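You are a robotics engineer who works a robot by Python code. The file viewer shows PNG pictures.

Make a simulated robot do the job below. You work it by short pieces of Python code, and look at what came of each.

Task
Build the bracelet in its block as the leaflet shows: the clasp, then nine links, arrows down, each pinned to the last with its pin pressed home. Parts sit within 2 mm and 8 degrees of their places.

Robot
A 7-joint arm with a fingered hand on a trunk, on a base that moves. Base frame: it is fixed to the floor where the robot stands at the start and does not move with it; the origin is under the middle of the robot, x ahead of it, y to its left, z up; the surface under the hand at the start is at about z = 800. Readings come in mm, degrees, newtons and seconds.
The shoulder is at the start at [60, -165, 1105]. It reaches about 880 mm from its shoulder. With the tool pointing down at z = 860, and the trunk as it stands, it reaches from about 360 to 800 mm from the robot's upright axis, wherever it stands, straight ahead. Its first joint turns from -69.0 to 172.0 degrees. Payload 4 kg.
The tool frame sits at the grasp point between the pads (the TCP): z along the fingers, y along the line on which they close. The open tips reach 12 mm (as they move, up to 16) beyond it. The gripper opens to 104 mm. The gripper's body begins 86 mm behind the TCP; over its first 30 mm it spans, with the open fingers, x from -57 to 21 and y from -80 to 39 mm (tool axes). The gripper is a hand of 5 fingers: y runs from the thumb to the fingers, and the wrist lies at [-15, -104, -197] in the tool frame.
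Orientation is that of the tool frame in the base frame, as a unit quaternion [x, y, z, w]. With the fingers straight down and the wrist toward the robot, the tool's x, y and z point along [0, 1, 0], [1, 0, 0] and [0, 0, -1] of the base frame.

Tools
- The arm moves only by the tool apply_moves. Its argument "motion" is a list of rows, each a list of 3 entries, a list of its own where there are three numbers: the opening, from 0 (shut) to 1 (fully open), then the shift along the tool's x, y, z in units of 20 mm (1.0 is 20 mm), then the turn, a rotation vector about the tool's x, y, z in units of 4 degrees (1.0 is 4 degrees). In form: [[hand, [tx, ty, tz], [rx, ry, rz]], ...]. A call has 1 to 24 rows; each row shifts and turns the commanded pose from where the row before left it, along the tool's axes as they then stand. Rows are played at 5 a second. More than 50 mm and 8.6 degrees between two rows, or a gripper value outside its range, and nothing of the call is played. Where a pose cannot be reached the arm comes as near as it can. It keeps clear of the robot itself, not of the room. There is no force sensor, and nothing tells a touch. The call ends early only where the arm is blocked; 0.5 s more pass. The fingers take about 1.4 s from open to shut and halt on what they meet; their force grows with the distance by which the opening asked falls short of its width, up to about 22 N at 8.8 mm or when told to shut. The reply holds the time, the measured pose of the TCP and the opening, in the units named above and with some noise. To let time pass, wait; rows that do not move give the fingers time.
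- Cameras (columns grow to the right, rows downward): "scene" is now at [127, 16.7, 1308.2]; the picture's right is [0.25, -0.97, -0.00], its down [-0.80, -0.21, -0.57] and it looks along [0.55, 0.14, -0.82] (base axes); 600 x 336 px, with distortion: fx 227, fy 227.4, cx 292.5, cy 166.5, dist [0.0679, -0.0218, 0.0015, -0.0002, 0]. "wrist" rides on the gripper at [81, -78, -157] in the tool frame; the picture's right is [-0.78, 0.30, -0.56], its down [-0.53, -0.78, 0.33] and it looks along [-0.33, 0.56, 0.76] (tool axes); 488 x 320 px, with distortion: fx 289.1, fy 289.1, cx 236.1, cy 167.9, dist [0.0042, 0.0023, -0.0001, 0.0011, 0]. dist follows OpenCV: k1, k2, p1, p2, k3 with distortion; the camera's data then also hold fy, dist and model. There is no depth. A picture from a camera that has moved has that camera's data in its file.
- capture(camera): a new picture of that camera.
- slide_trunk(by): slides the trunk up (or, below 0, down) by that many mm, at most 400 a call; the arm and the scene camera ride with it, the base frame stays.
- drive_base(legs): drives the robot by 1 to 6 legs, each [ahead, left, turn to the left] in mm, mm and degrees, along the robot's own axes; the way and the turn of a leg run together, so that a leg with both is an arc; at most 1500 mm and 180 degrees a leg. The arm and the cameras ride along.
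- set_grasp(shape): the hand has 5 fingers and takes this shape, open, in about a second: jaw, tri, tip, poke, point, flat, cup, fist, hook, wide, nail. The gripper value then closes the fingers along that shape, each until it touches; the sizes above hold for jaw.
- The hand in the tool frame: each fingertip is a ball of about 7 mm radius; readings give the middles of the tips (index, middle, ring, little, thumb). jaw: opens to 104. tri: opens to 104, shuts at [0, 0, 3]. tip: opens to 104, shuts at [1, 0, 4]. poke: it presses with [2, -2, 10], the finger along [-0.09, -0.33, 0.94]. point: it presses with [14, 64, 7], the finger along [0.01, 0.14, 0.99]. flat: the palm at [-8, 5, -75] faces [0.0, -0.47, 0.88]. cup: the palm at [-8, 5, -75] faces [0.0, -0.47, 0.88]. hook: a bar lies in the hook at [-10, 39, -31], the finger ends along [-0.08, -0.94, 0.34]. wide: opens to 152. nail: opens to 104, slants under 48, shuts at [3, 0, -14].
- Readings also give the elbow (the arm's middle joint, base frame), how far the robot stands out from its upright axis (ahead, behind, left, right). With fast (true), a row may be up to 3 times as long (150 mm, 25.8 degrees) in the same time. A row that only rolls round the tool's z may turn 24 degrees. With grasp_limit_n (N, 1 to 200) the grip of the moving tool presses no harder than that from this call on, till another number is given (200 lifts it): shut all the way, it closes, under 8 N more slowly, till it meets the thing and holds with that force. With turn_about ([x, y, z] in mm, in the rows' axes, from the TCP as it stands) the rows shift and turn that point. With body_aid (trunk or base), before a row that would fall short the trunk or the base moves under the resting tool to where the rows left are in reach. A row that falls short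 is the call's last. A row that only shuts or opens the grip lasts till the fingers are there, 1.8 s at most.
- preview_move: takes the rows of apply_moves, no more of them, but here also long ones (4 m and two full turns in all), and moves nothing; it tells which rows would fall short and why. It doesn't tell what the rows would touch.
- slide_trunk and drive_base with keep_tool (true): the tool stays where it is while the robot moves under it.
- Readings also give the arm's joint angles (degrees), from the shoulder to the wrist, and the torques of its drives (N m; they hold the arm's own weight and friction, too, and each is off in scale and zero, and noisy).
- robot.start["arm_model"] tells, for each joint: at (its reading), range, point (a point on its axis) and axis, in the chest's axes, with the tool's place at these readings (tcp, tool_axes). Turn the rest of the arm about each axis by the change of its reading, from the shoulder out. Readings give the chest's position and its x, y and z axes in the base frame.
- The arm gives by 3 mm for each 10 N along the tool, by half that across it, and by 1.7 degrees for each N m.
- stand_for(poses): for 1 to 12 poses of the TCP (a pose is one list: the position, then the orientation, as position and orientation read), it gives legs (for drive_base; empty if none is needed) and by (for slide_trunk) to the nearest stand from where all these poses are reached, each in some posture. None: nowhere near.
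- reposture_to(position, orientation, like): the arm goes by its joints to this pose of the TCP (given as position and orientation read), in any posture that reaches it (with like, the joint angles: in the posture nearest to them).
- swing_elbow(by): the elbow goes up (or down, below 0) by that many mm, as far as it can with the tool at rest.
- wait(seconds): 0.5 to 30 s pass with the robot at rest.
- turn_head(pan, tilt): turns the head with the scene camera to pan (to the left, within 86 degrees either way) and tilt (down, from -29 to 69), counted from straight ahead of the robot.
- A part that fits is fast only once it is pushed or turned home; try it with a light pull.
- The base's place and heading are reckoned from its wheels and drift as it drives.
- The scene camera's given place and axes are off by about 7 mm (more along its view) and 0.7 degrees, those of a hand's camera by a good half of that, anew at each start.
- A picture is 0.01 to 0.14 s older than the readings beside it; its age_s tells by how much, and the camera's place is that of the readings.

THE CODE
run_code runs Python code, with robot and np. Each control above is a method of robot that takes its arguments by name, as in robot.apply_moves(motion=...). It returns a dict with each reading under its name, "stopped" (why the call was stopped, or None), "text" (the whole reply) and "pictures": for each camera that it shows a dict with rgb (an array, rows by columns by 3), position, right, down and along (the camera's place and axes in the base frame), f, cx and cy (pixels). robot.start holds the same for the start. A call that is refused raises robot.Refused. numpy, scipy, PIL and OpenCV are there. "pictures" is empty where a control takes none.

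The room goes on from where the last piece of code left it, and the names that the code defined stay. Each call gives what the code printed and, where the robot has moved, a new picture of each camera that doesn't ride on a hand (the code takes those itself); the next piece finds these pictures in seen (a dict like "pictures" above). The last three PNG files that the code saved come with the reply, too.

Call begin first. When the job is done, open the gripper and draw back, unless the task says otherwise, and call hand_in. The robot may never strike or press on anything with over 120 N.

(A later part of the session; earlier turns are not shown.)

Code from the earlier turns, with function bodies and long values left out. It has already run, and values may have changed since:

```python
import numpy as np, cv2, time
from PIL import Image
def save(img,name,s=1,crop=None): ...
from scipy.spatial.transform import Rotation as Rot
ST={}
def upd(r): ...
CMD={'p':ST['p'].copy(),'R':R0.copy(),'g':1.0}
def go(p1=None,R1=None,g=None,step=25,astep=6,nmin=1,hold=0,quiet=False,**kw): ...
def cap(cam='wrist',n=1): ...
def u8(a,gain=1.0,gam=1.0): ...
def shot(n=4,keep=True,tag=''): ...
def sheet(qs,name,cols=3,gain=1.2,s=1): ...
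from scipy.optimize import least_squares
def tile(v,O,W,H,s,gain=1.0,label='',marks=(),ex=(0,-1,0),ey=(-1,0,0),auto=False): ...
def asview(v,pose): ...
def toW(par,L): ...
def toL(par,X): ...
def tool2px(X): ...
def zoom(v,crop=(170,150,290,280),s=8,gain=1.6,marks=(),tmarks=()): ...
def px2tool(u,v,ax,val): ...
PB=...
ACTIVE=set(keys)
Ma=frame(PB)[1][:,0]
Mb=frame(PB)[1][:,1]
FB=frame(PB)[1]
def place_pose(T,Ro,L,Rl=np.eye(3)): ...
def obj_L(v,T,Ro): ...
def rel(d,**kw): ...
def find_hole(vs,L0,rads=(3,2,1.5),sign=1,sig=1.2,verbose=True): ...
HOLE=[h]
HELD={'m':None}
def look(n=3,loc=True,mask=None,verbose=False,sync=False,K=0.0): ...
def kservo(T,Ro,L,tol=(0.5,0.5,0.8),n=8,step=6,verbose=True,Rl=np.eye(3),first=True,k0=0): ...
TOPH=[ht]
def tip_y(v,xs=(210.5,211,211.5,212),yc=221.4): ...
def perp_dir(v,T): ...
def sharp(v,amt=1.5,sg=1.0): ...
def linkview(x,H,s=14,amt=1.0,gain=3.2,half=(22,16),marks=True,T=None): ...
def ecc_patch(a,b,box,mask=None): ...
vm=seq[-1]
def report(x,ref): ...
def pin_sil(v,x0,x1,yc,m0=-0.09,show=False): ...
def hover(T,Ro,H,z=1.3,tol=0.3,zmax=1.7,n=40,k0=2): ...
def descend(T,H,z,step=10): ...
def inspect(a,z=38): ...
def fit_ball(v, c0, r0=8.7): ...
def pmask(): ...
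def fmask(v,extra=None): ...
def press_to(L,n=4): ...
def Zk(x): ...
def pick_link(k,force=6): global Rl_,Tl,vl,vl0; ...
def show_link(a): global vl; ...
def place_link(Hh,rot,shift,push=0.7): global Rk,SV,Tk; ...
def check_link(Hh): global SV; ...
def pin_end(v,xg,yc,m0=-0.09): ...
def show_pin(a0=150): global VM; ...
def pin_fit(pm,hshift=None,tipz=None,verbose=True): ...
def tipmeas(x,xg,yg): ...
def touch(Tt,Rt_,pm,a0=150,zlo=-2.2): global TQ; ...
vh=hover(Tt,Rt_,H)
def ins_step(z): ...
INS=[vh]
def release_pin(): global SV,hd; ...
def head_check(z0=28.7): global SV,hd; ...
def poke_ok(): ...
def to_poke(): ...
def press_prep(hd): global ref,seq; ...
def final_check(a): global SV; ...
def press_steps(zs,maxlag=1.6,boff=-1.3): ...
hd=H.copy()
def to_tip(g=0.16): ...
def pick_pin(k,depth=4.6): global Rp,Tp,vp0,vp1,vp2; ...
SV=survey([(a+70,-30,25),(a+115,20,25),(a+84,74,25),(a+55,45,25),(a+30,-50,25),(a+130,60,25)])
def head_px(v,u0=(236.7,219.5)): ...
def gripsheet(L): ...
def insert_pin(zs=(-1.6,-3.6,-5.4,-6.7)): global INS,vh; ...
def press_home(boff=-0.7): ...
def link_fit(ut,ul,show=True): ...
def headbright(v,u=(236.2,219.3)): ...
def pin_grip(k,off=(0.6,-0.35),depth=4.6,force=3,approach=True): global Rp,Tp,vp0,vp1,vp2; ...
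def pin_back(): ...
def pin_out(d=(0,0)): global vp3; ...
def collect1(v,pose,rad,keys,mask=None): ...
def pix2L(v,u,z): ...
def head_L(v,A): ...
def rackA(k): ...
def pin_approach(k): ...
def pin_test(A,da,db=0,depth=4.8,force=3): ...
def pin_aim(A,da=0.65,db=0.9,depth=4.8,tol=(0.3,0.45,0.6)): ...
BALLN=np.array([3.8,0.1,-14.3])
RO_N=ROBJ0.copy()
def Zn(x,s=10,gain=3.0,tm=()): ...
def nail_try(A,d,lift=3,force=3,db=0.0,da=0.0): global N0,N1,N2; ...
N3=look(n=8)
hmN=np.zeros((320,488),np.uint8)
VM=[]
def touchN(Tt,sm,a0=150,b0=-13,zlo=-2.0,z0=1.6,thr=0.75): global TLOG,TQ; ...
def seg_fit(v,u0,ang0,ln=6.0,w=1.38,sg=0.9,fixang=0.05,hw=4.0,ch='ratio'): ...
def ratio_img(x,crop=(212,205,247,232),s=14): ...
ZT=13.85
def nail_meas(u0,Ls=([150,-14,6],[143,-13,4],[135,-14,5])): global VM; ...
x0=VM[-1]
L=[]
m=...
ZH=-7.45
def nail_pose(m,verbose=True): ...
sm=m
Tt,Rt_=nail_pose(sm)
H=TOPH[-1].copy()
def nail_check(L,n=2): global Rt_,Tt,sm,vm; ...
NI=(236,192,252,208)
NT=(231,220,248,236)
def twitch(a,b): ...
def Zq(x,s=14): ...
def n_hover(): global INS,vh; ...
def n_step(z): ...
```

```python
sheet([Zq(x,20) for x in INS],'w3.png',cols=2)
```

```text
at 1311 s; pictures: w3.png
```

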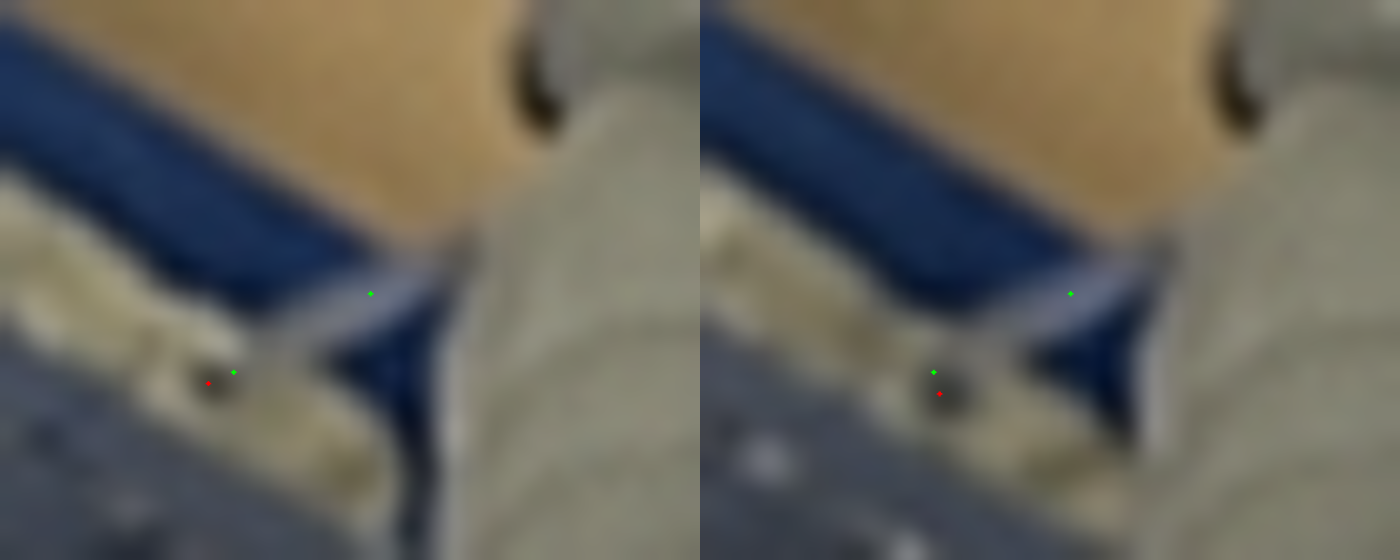

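```python
v=descend(Tt,H+[0,1.0,0],1.6)
vh=hover(Tt,Rt_,H,z=1.0,tol=0.3,zmax=1.3);INS=[vh];print(twitch(vm,vh).round(2),(obj_L(vh,Tt,Rt_)[0]-H).round(2))
n_step(-1.3)
sheet([Zq(x,20) for x in INS],'w.png',cols=2)
```

```text
hover 8 [[0.74, -0.29, 0.17], [0.54, 0.12, 0.86], [0.27, 0.07, 0.68]] mean [0.21 0.48 0.44] sd [0.73 0.51 0.43]
[-0.01  0.05  0.06 -0.  ] [0.17 0.04 0.7 ]
-1.3 [ 0.26 -0.15 -1.91] twitch [-0.01 -0.03  0.06 -0.05] [19.12, -0.31, 7.74]
at 1324 s; pictures: scene, w.png
```

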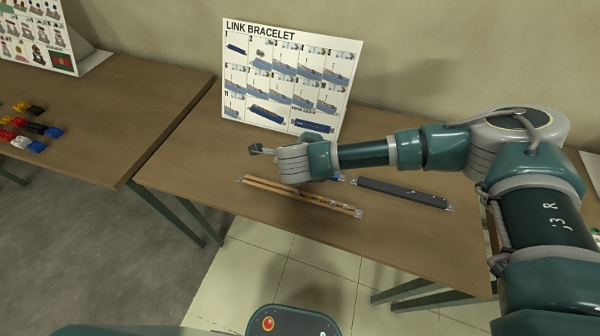

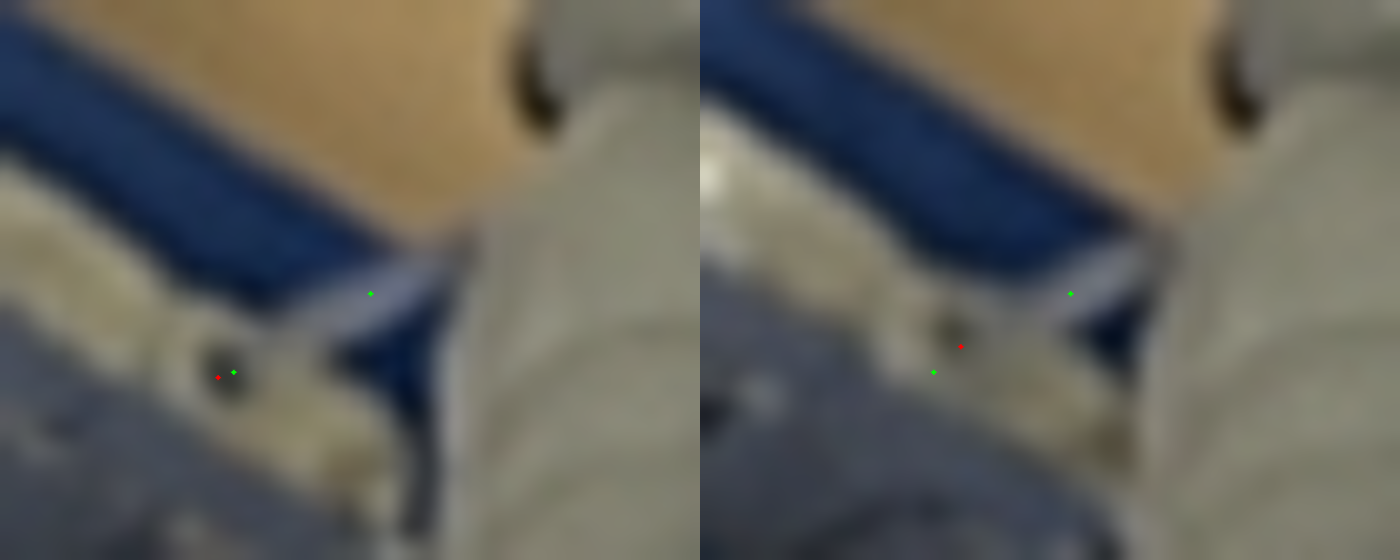

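```python
for z in (-3.3,-5.0,-6.0): n_step(z)
sheet([Zq(x,16) for x in INS[-3:]],'w.png',cols=3)
```

```text
-3.3 [ 0.36 -0.39 -3.28] twitch [-0.01 -0.02  0.02  0.01] [19.15, -0.27, 7.62]
-5.0 [ 0.06  0.31 -5.64] twitch [ 0.03 -0.02 -0.04  0.02] [19.03, 0.18, 7.64]
-6.0 [ 0.1   0.31 -5.66] twitch [ 0.01 -0.05 -0.01  0.03] [18.89, 0.02, 7.57]
at 1327 s; pictures: scene, w.png
```

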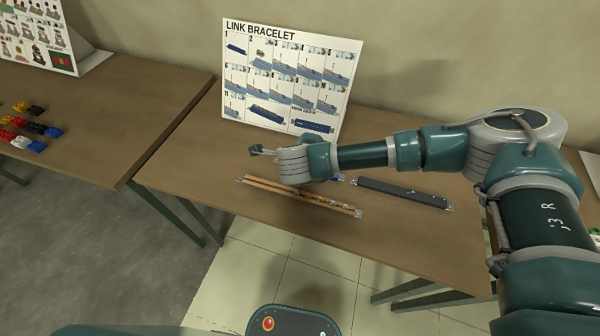

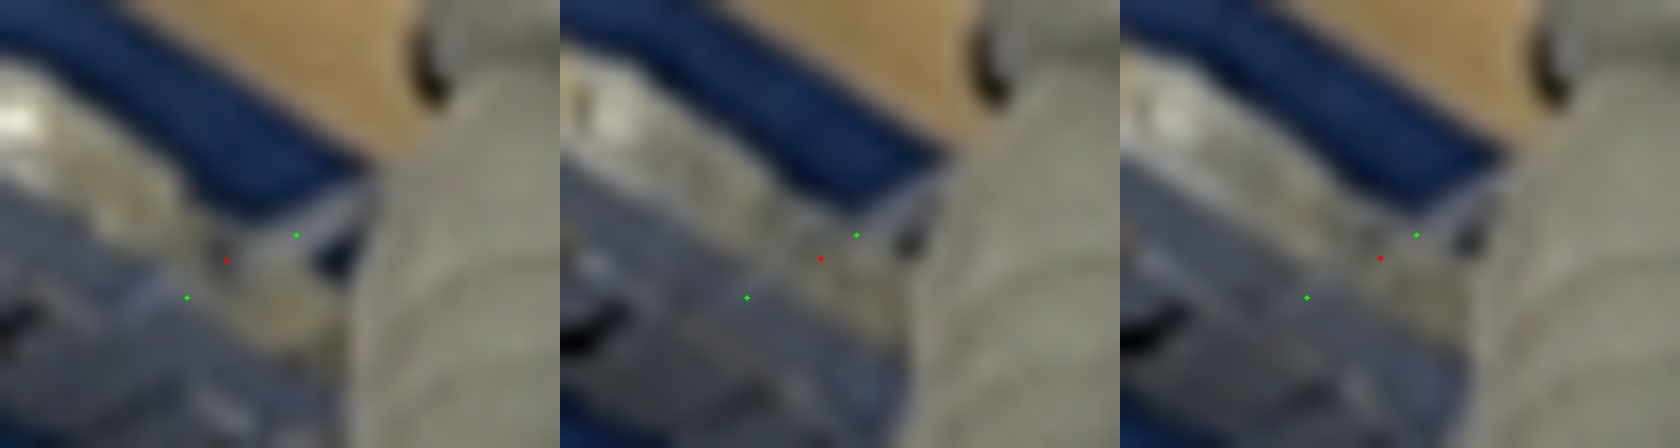

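```python
n_step(-6.6)
def release_pin(g=0.10):
    global SV,hd
    go(g=g,hold=2,quiet=True);HELD['m']=None
    rel([0,0,24],step=5)
    SV=inspect(H[0],z=50)
    hd=find_hole(SV,[H[0],H[1],28.7],sign=-1,sig=2.2,rads=(4,2,2))
    sheet([tile(asview(v,v['pose']),toW(PB,[H[0],0,20]),40,26,14,ex=Ma,ey=-Mb,auto=True,marks=[toW(PB,H),toW(PB,[H[0],H[1],28.7])]) for v in SV],'w.png',cols=2)
release_pin(0.12)
```

```text
-6.6 [-0.19  1.01 -6.69] twitch [ 0.04 -0.05 -0.01  0.07] [18.71, -0.07, 7.05]
hole [70.64 -0.82 28.7 ] [0.05, 0.07, 0.05]
at 1337 s; pictures: scene, w.png
```

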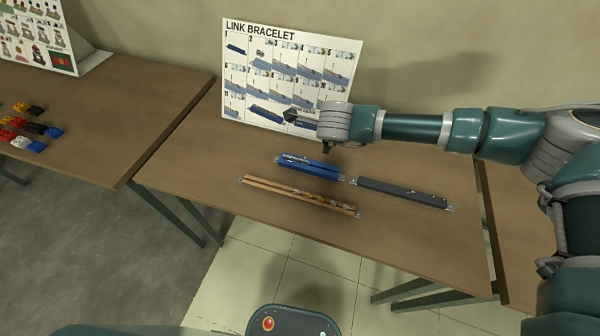

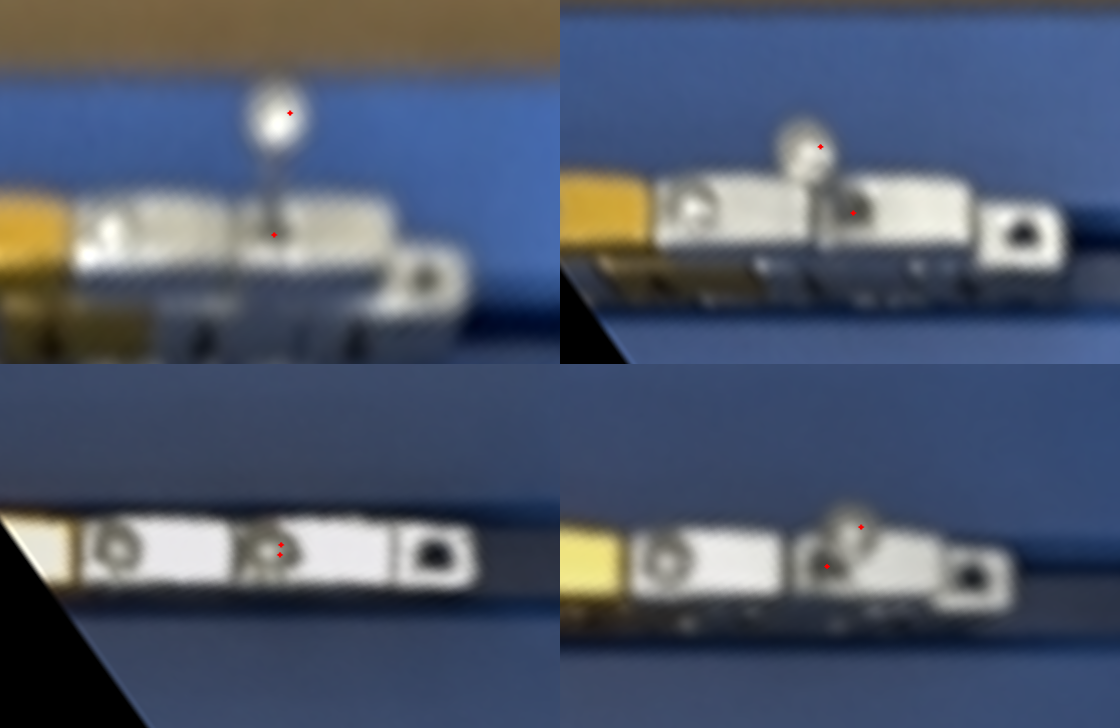

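```python
H[1]=-0.15
print(press_home(boff=-0.5))
hg=final_check(H[0])
```

```text
servo [[-0.39, -0.22, -0.76]] rot [ 0.3 -0.  -0.1] sd [0.05 0.07 0.12]
 servo [[-0.4, 0.39, -0.04], [-0.71, 1.12, 0.71], [-0.3, -0.02, 0.14]] rot [ 0.4 -0.1 -0.1] sd [0.05 0.07 0.11]
[  84.   19. -117.  113. -162.   89.  -57.] [1.6 1.2 2.7]
[70.64 -0.97 35.  ] [70.69 -1.11 34.67] finger [-1.8   3.94] [ 2.  -1.   3.1] [17.33, -0.27, 6.09, 1.04]
[70.87 -0.78 33.3 ] [71.66 -1.22 34.04] finger [-0.77  1.19] [1.7 2.2 3.1] [17.39, 0.09, 6.15, 1.1]
[71.11 -0.58 31.5 ] [71.63 -0.82 31.82] finger [-1.61  3.84] [ 2.3 -0.5  3.1] [17.36, -0.37, 6.29, 1.08]
[71.44 -0.48 29.  ] [71.36 -0.27 29.24] finger [-0.15 -0.3 ] [2.  3.4 4.5] [17.52, -0.16, 6.54, 0.75]
[71.44 -0.65 26.5 ] [71.12  0.35 27.85] finger [-1.42  3.47] [ 1.4 -1.7  3.1] [16.76, -0.26, 5.79, 0.97]
[71.44 -0.65 24.  ] [71.5   0.07 26.32] finger [-1.51  3.93] [ 2.8 -0.1  2.9] [16.04, 0.38, 4.68, 1.04]
[71.44 -0.65 22.5 ] [70.95 -0.16 25.03] finger [-1.23  2.85] [2.  0.6 2.5] [14.51, 0.28, 3.86, 0.68]
[71.44 -0.65 21.  ] [71.6  -0.13 22.92] finger [-0.68  1.4 ] [2.7 1.5 4.4] [15.62, 0.02, 4.76, 0.93]
[71.44 -0.65 19.5 ] [71.51 -0.4  21.96] finger [-1.43  4.  ] [ 2.1 -0.2  3.3] [15.01, 0.17, 4.41, 1.24]
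[71.44 -0.65 18.2 ] [71.99 -0.55 20.12] finger [-0.47  1.24] [1.9 0.7 2.4] [15.33, 0.34, 4.56, 1.02]
[71.44 -0.65 17.  ] [72.09 -0.61 17.65] finger [-0.6   1.66] [2.  1.6 2.4] [16.48, -0.15, 5.61, 0.74]
(True, np.float64(17.654708716954815))
hole [83.5  -0.33  7.66] [0.09, 0.05, 0.14, 0.08]
at 1378 s; pictures: scene, w2.png, w.png
```

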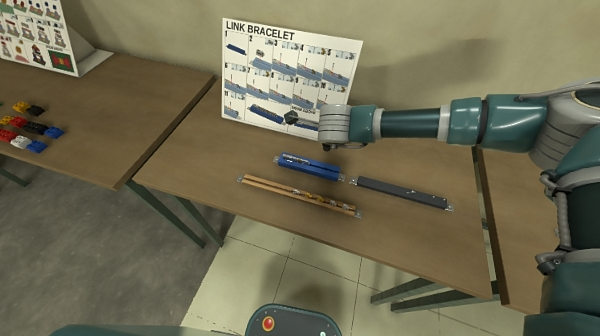

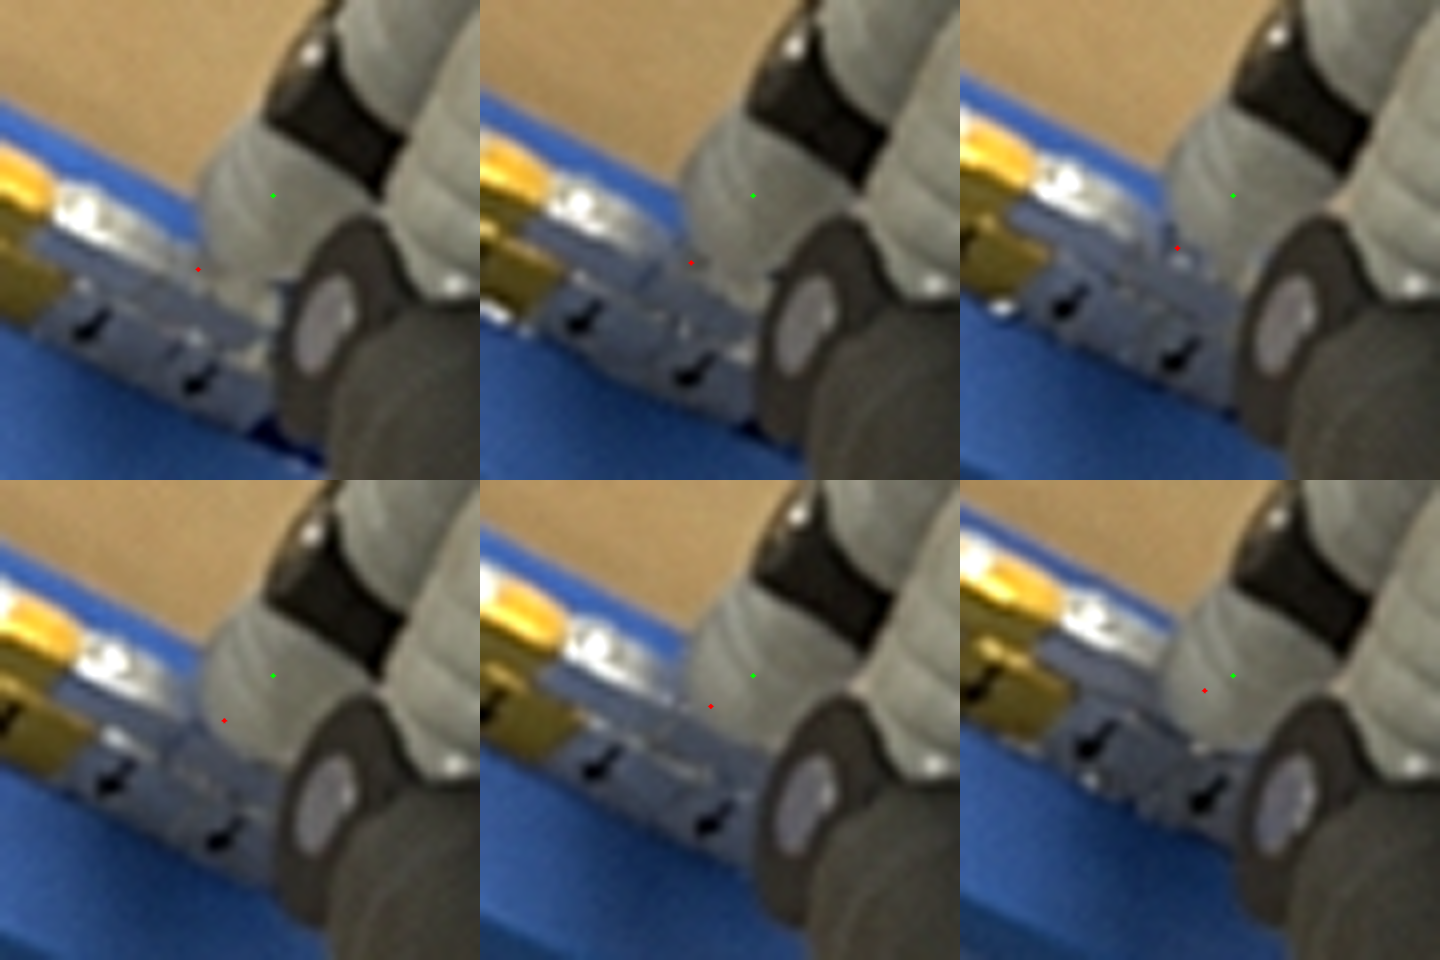

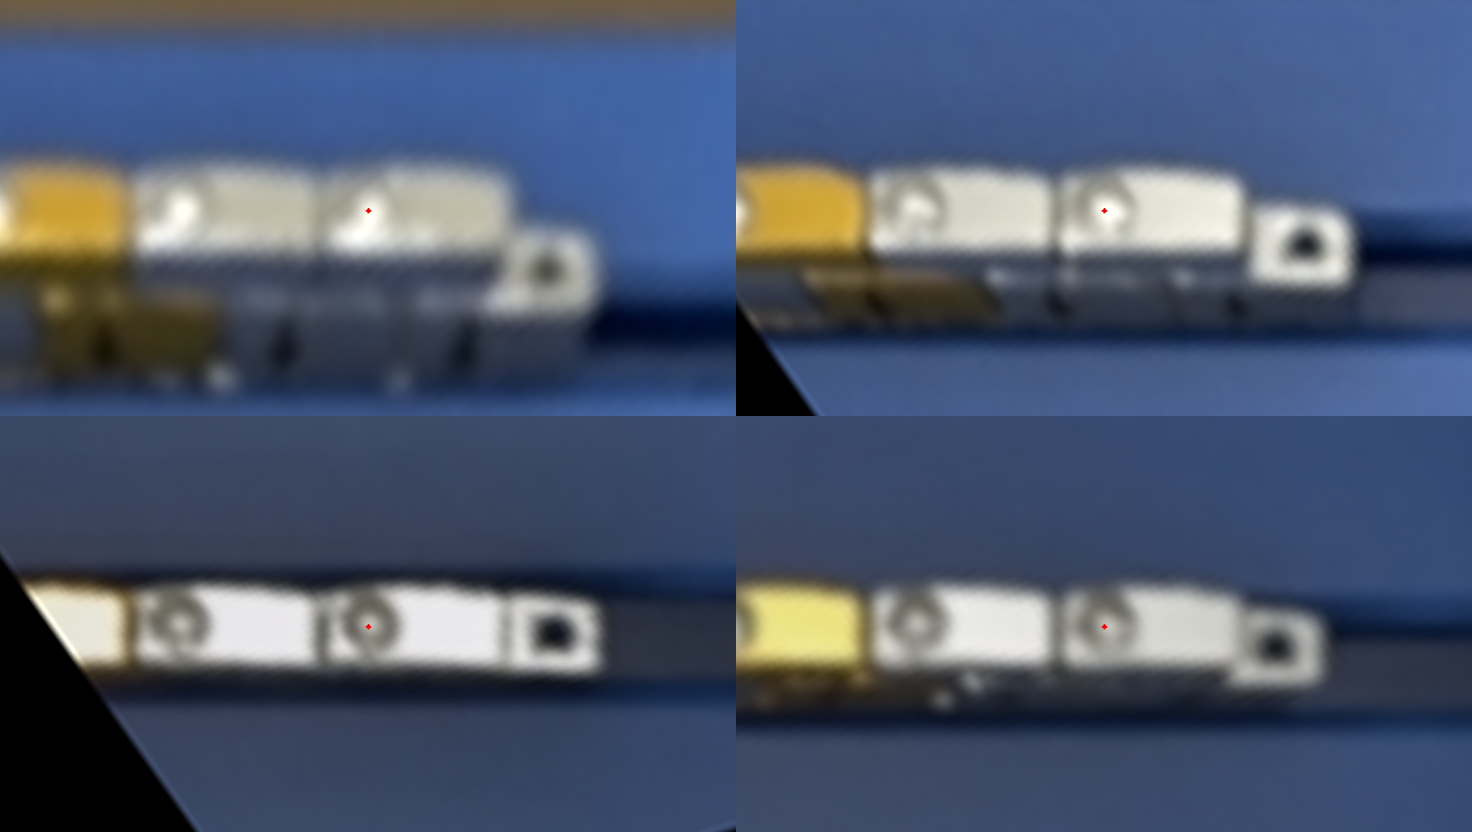

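```python
HOLE[-1]=hg
to_tip()
pick_link(5)
show_link(HOLE[-1][0]+20)
```

```text
[[0.3, 15.2, 4.2], [-9.0, -3.9, -47.0], [-24.9, -6.9, -56.3], [-36.0, -8.4, -61.9], [-0.1, -16.6, 2.7]]
 servo [[-0.4, -0.11, 0.68]] rot [ 0.1  0.1 -0. ] sd [0.07 0.06 0.1 ]
 servo [[-0.49, 0.17, 0.48]] rot [ 0.1  0.1 -0. ] sd [0.06 0.06 0.11]
[ 0.7  6.3  4.3 -0.2 -8.8  2.4] 2.5
at 1395 s; pictures: scene, w.png
```

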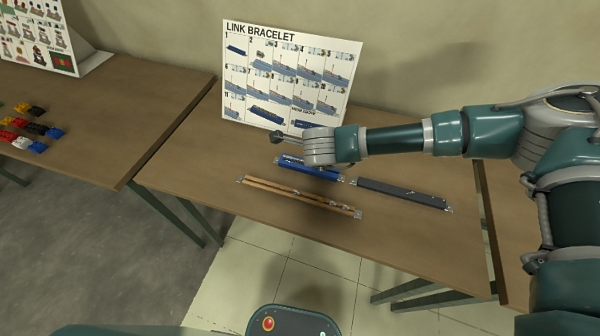

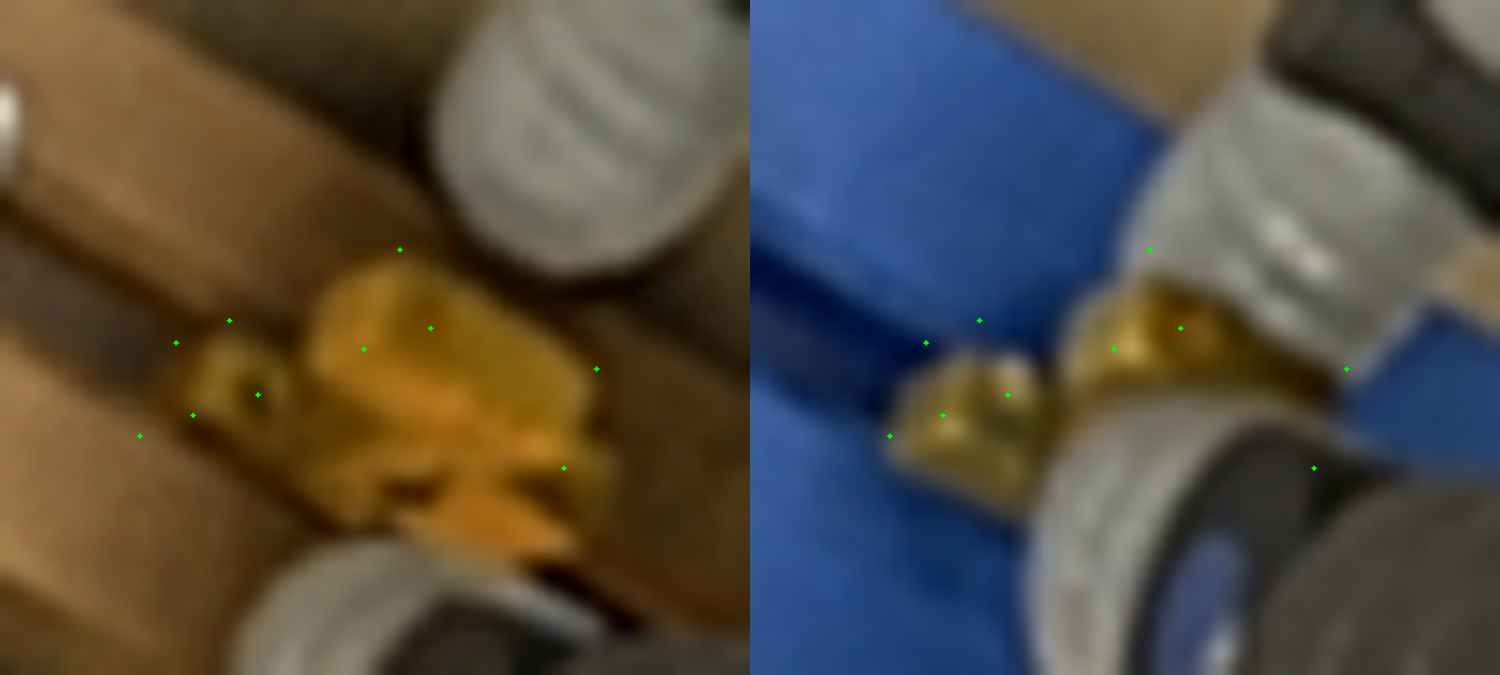

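```python
rot,shift=link_fit((1187,325),(1003,415),show=False)
ok=place_link(HOLE[-1],rot,shift)
if ok: ht,hg=check_link(HOLE[-1])
```

```text
shift [0.13 0.17 0.11] rot [-4.6  0.3  4.4] chi [-0.3  0.1  0.1 -0.   0.2  0.4  0.2 -0.2  0.2 -0.1]
 servo [[0.22, -0.0, 1.03], [0.45, -0.27, 0.05]] rot [ 0.2 -0.1 -0. ] sd [0.04 0.05 0.12]
[93.81 -1.01 18.37] [90.25 -0.06 14.05] [87.72  0.11 12.98] [84.89 -0.1  13.26] [83.24 -0.07 13.46] hole [83.36  0.04 14.19] [0.09, 0.33, 0.51, 0.24]
hole [95.4   0.01  7.06] [0.16, 0.16, 0.15, 0.2]
offset to previous tongue [-0.14  0.37  6.53]
at 1416 s; pictures: scene, w2.png, w.png
```

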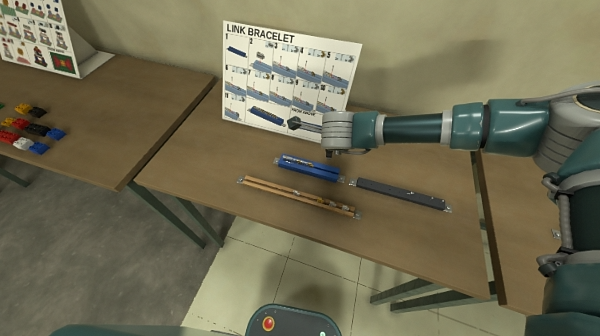

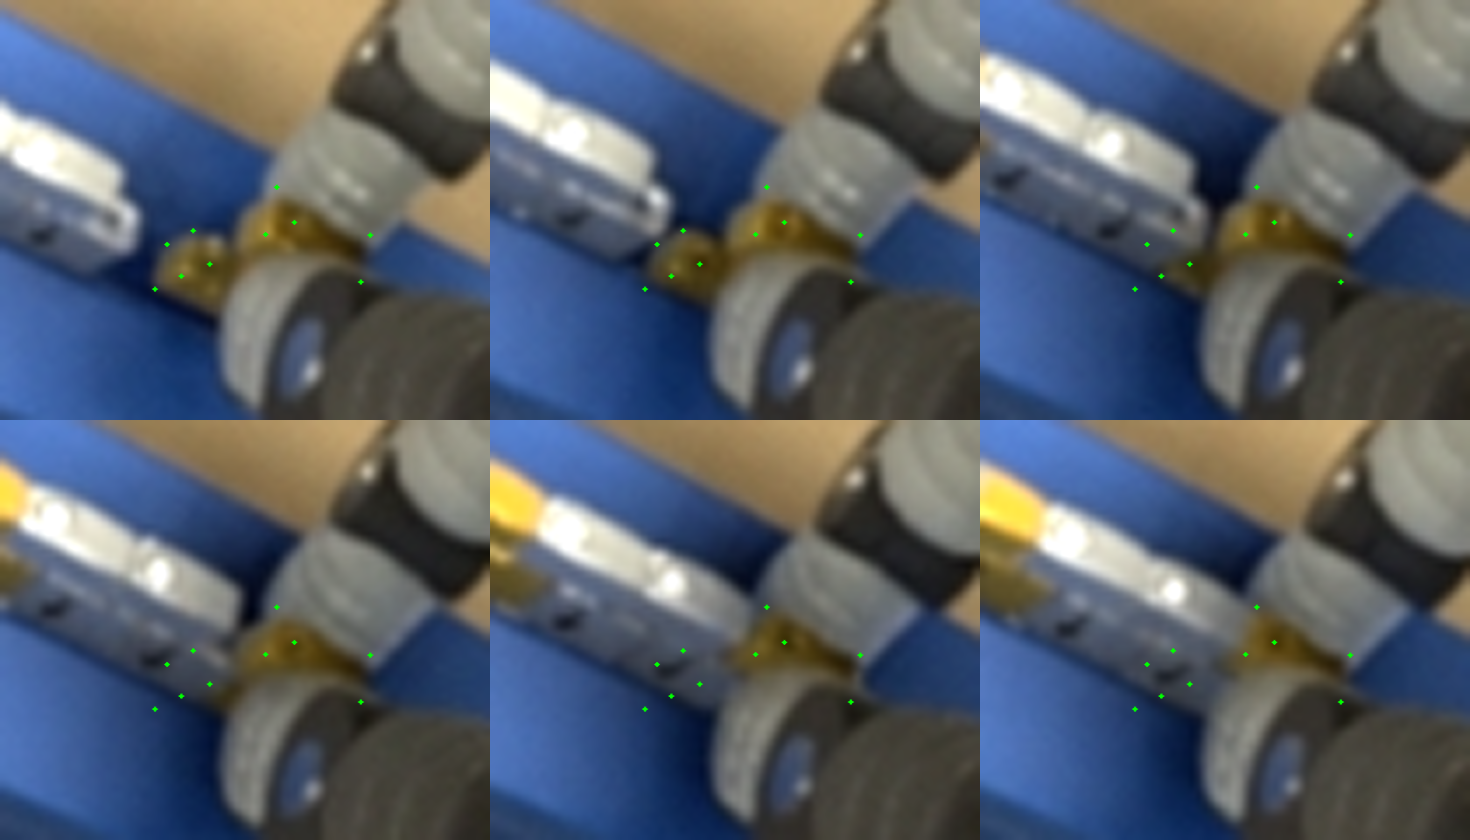

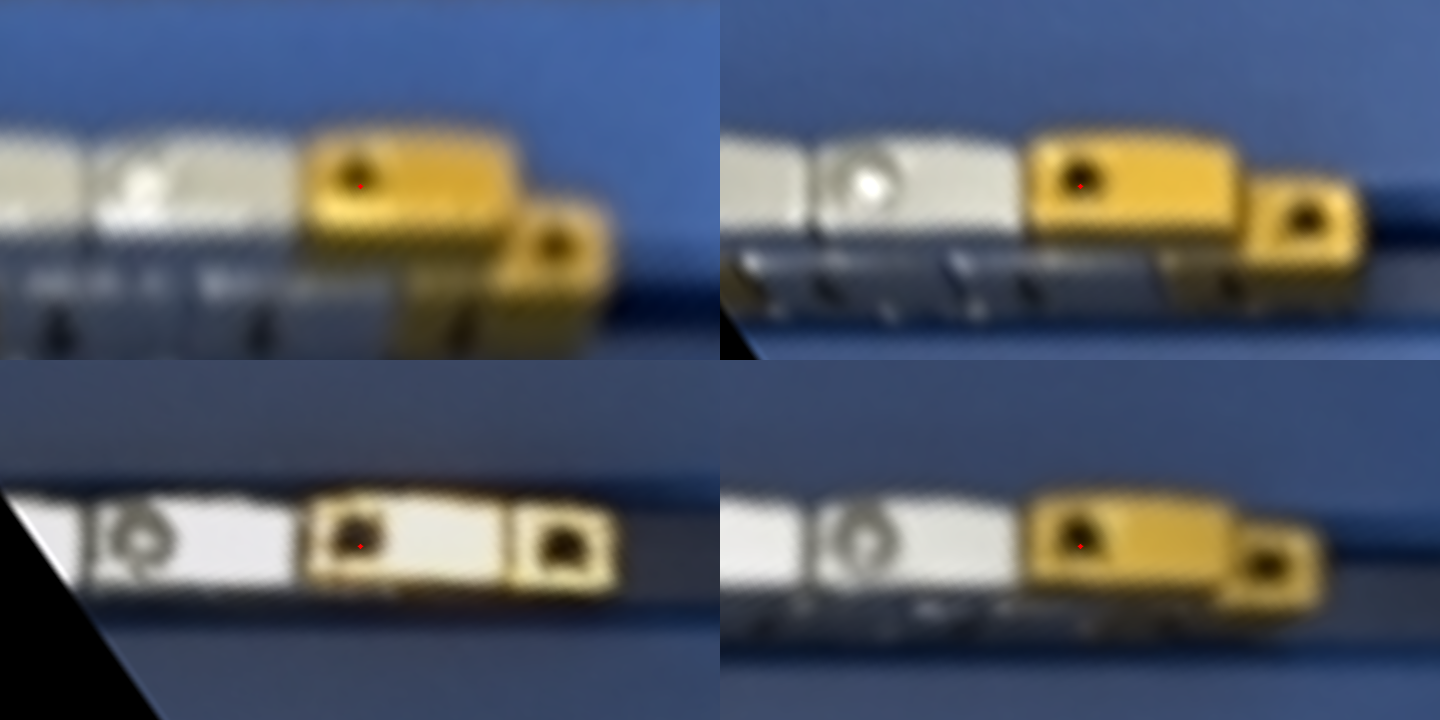

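```python
TOPH.append(ht);HOLE.append(hg)
def to_shape(shp,g):
    l=toL(PB,CMD['p']);go(toW(PB,[l[0],min(l[1],10),max(l[2],75)]),quiet=True)
    go(g=1.0,hold=2,quiet=True);upd(robot.set_grasp(shape=shp));CMD['g']=1.0;go(g=1.0,hold=1,quiet=True);r=go(g=g,hold=4,quiet=True);print(np.array(r['fingertips'])[[0,4]].ravel())
def nail_pick(k,d=4.7,meas=True):
    global N0,N1,N2,N3
    A=rackA(k);ACTIVE.discard(('pin',k));HELD['m']=None
    P_,R_=place_pose(BALLN,RO_N,A+[0,0,45]);go(P_,R_,quiet=True)
    v=kservo(BALLN,RO_N,A+[0,0,16],tol=(0.8,0.8,1.5),n=3,step=10)
    v=kservo(BALLN,RO_N,A+[0,0,10],tol=(0.8,0.8,1.5),n=1,first=False);v=look(n=4);h0=head_L(v,A) if meas else None
    if h0 is None: h0=np.zeros(3)
    v=kservo(BALLN,RO_N,A+[h0[0]*0.8,h0[1]*0.8,d],tol=(0.5,0.5,0.45),k0=1,n=30,first=False,verbose=False)
    N0=look(n=6);p=obj_L(N0,BALLN,RO_N)[0]-A;print('hand',p.round(2),'head',h0[:2].round(2),N0['sd'].round(2))
    go(g=0.0,hold=2,grasp_limit_n=3,quiet=True);HELD['m']=hmN;N1=look(n=6);print(' closed',(N1['L']-N0['L']).round(2),N1['tips'][[0,4]].ravel(),N1['w'])
    rel([0,0,5],step=1.5);N2=look(n=6);print(' lifted',(N2['L']-N0['L']).round(2),N2['tips'][[0,4]].ravel(),N2['w'])
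    rel([0,0,8],step=1.5);N3=look(n=6);print(' lifted',(N3['L']-N0['L']).round(2),N3['tips'][[0,4]].ravel(),N3['w'])
    sheet([zoom(sharp(x,1),crop=(205,195,260,238),s=11,gain=2.8,tmarks=[BALLN,[3.8,0,ZT]]) for x in (N0,N1,N2,N3)],'w2.png',cols=2)
to_shape('nail',0.11)
nail_pick(7)
```

```text
[  2.9  12.4 -14.4   2.  -14.1 -15.6]
 servo [[2.56, -0.98, 3.46], [0.25, -0.97, -0.01], [0.11, -0.33, 0.6]] rot [ 0.2  0.1 -0.2] sd [0.07 0.1  0.23]
 servo [[0.51, 0.25, -0.72]] rot [ 0.3  0.1 -0.2] sd [0.06 0.1  0.21]
hand [-0.27 -0.19  4.34] head [-0.17  0.1 ] [0.06 0.1  0.2 ]
 closed [-0.    0.61  0.36] [  3.9   6.3 -13.7   1.7  -7.5 -15.9] 0.0
 lifted [-1.12 -1.04  5.49] [  4.    3.7 -14.1   2.6  -9.3 -15.3] 0.0
 lifted [-0.22  1.09 12.25] [  4.    3.7 -14.1   2.6  -9.3 -15.3] 0.0
at 1444 s; pictures: scene, w2.png
```

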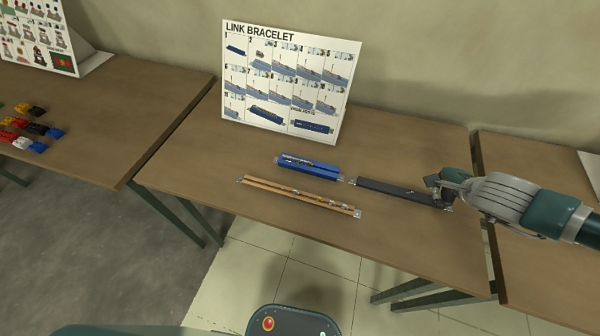

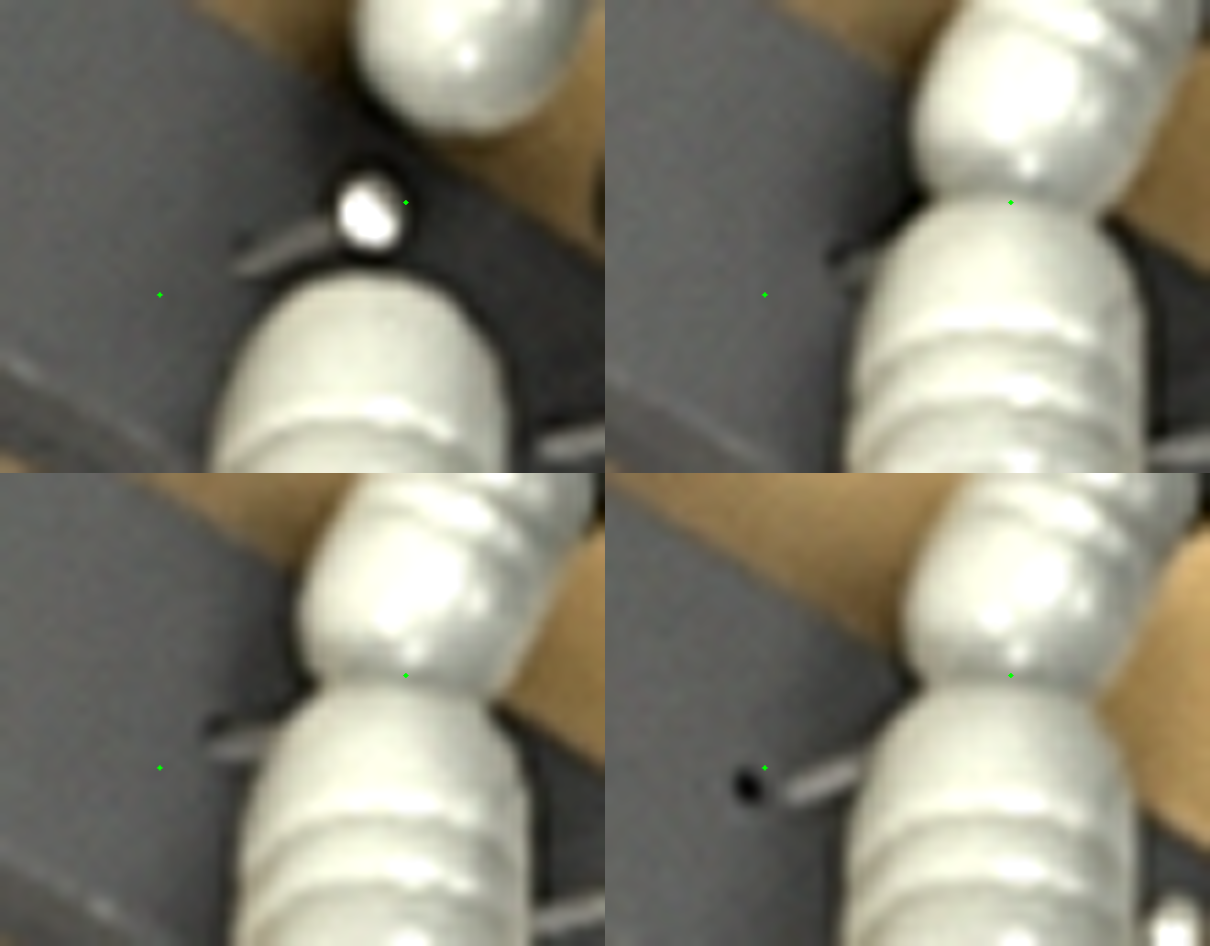

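```python
YH=-0.7
def nail_pose(m,verbose=True):
    d=np.array([np.cos(m[2]),np.sin(m[2])]);nn=np.array([-d[1],d[0]])
    def geo(q):
        hd_=np.array([q[0],q[1],q[2]]);ax=np.array([q[3],q[4],1]);ax=ax/np.linalg.norm(ax);return hd_,hd_+21.3*ax,-ax
    def res(q):
        hd_,T,_=geo(q)
        return np.r_[(tool2px(T)-m[:2])/0.15,((tool2px(hd_)-m[:2])@nn)/0.9,(q[0]-3.8)/1.0,(q[1]-YH)/0.8,(q[2]-ZH)/0.25]
    s=least_squares(res,[3.8,0,ZH,0,0]);hd_,T,ax=geo(s.x)
    z0=RO_N[:,2];rv=np.cross(z0,ax);rv*=np.arcsin(np.linalg.norm(rv))/np.linalg.norm(rv);R=Rot.from_rotvec(rv).as_matrix()@RO_N
    if verbose: print('tip',T.round(2),'head',hd_.round(2),'tilt',np.degrees(RO_N.T@rv).round(1),'chi',s.fun.round(1))
    return T,R
def nail_show(k,u0,a0=155):
    global Tt,Rt_,sm
    ACTIVE.add(('rh',k));rel([0,0,25],step=8)
    Tt=px2tool(u0[0],u0[1],2,ZT);Rt_=RO_N.copy();sm=np.array([u0[0],u0[1],-0.42])
    P_,R_=place_pose(Tt,Rt_,[a0+20,-14,30]);go(P_,R_,step=20,quiet=True)
    nail_check([a0,-14,6]);nail_check([a0-3,-14,5])
ZH=-7.45
nail_show(7,(220.9,224.0))
touchN(Tt,sm,a0=152,z0=1.3,zlo=-1.0,thr=0.6)
```

```text
Traceback (most recent call last):
  File "code176", line 20, in <module>
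    nail_show(7,(220.9,224.0))
    ~~~~~~~~~^^^^^^^^^^^^^^^^^
  File "code176", line 18, in nail_show
    nail_check([a0,-14,6]);nail_check([a0-3,-14,5])
    ~~~~~~~~~~^^^^^^^^^^^^
  File "code166", line 19, in nail_check
    m=seg_fit(vm,sm[:2],sm[2]);print('pin px',m.round(2),'change',(m-sm)[:2].round(2));sm=m;Tt,Rt_=nail_pose(sm)
                                                                   ~^~~
ValueError: operands could not be broadcast together with shapes (4,) (3,)
at 1451 s; pictures: scene
```

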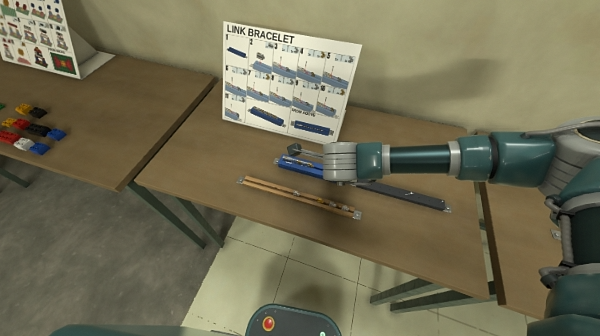

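```python
def nail_check(L,n=2):
    global sm,Tt,Rt_,vm
    kservo(Tt,Rt_,np.array(L,float),tol=(2,1.5,1.5),n=n,step=12,verbose=False);vm=look(n=8)
    m=seg_fit(vm,sm[:2],sm[2]);print('pin px',m.round(2),'change',(m[:2]-sm[:2]).round(2));sm=m;Tt,Rt_=nail_pose(sm)
nail_check([155,-14,6]);nail_check([152,-14,5])
touchN(Tt,sm,a0=152,z0=1.3,zlo=-1.0,thr=0.6)
```

```text
pin px [146.42 291.45  -0.75   5.96] change [-74.48  67.45]
tip [ 36.15 -61.98  -1.75] head [ 28.43 -42.7   -6.48] tilt [-71.7  28.7   0. ] chi [  3.8  -3.3  -0.8  24.6 -52.5   3.9]
STOPPED None
t: 1458.9
position: [428.5, 68.9, 878.9]
orientation: [0.685, 0.591, 0.138, 0.404]
grip_width: 0.0
shape: nail
fingertips: [[5.9, 3.4, -14.1], [-8.0, -3.2, -52.7], [-24.6, -6.1, -60.5], [-36.2, -6.9, -66.2], [2.7, -8.9, -15.2]]
joint angles: [92.0, 0.1, -147.2, 112.2, -160.0, 115.2, -41.3]
joint torques: [18.46, 0.8, 3.75, 0.11, -0.34, 0.76, 0.23]
elbow: [308.8, -35.5, 1194.5]
out of reach, approached as far as the arm can: row 1 (row 1: joint 3, 6 at its end (1 is at the shoulder); short by 3.0 mm and 5.0 degrees)
joints allow a turn about the tool's z of: [0.0, 0.0]
trunk travel left (down, up): [-694.0, 216.0]
robot x, y, heading: [-91.4, 118.0, 0.2]
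stands out: [537.0, 240.0, 240.0, 240.0]
chest position: [-85.9, 118.9, 1198.6]
chest axes: [[1.0, 0.0021, -0.0026], [-0.0021, 1.0, 0.0011], [0.0026, -0.001, 1.0]]
head pan, tilt: [10.0, 55.1]
Traceback (most recent call last):
  File "code177", line 3, in nail_check
    kservo(Tt,Rt_,np.array(L,float),tol=(2,1.5,1.5),n=n,step=12,verbose=False);vm=look(n=8)
    ~~~~~~^^^^^^^^^^^^^^^^^^^^^^^^^^^^^^^^^^^^^^^^^^^^^^^^^^^^^^^^^^^^^^^^^^^^
  File "code62", line 29, in kservo
    CMD['R']=v['Rt'].copy();go(P,R,step=step,quiet=True)
                            ~~^^^^^^^^^^^^^^^^^^^^^^^^^^
  File "code4", line 17, in go
    r=play(rows,**kw)
  File "code14", line 12, in play
    raise Short()
Short
at 1459 s; pictures: scene
```

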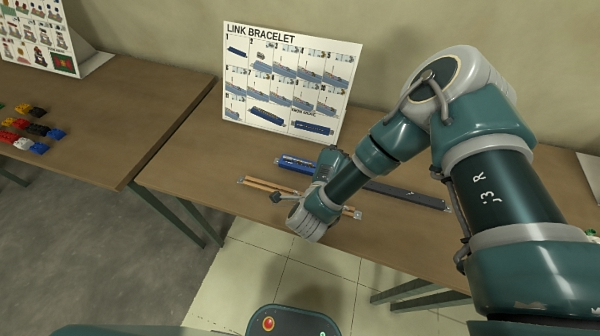

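```python
R=ST['R'];p=ST['p']
for nme,t in dict(wrist=[-15,-104,-197],cam=[81,-78,-157],thumb=[0,-68,-60],body=[-57,-80,-86],body2=[21,-80,-116],tip=[3,0,14]).items(): print(nme,toL(PB,p+R@np.array(t,float)).round(0))
print(np.degrees(Rot.from_matrix(FB.T@R@RO_N).as_rotvec()).round(1))
x=shot(n=6,keep=False);save(u8(x['rgb'],1.8),'w.png',s=2.5)
sheet([zoom(sharp(a,1),crop=(200,195,260,240),s=12,gain=2.6) for a in (vm,x)],'w2.png',cols=2)
q=cap('scene',n=4);save(u8(q['rgb'],1.3),'w3.png',s=5,crop=(220,130,480,270))
```

```text
wrist [ 135. -210.  113.]
cam [  51. -153.   78.]
thumb [154. -86.  47.]
body [ 203. -119.   71.]
body2 [ 120. -132.   68.]
tip [163.  15.  48.]
[ 47.  -18.6   0.5]
at 1459 s; pictures: scene, w.png, w2.png, w3.png
```

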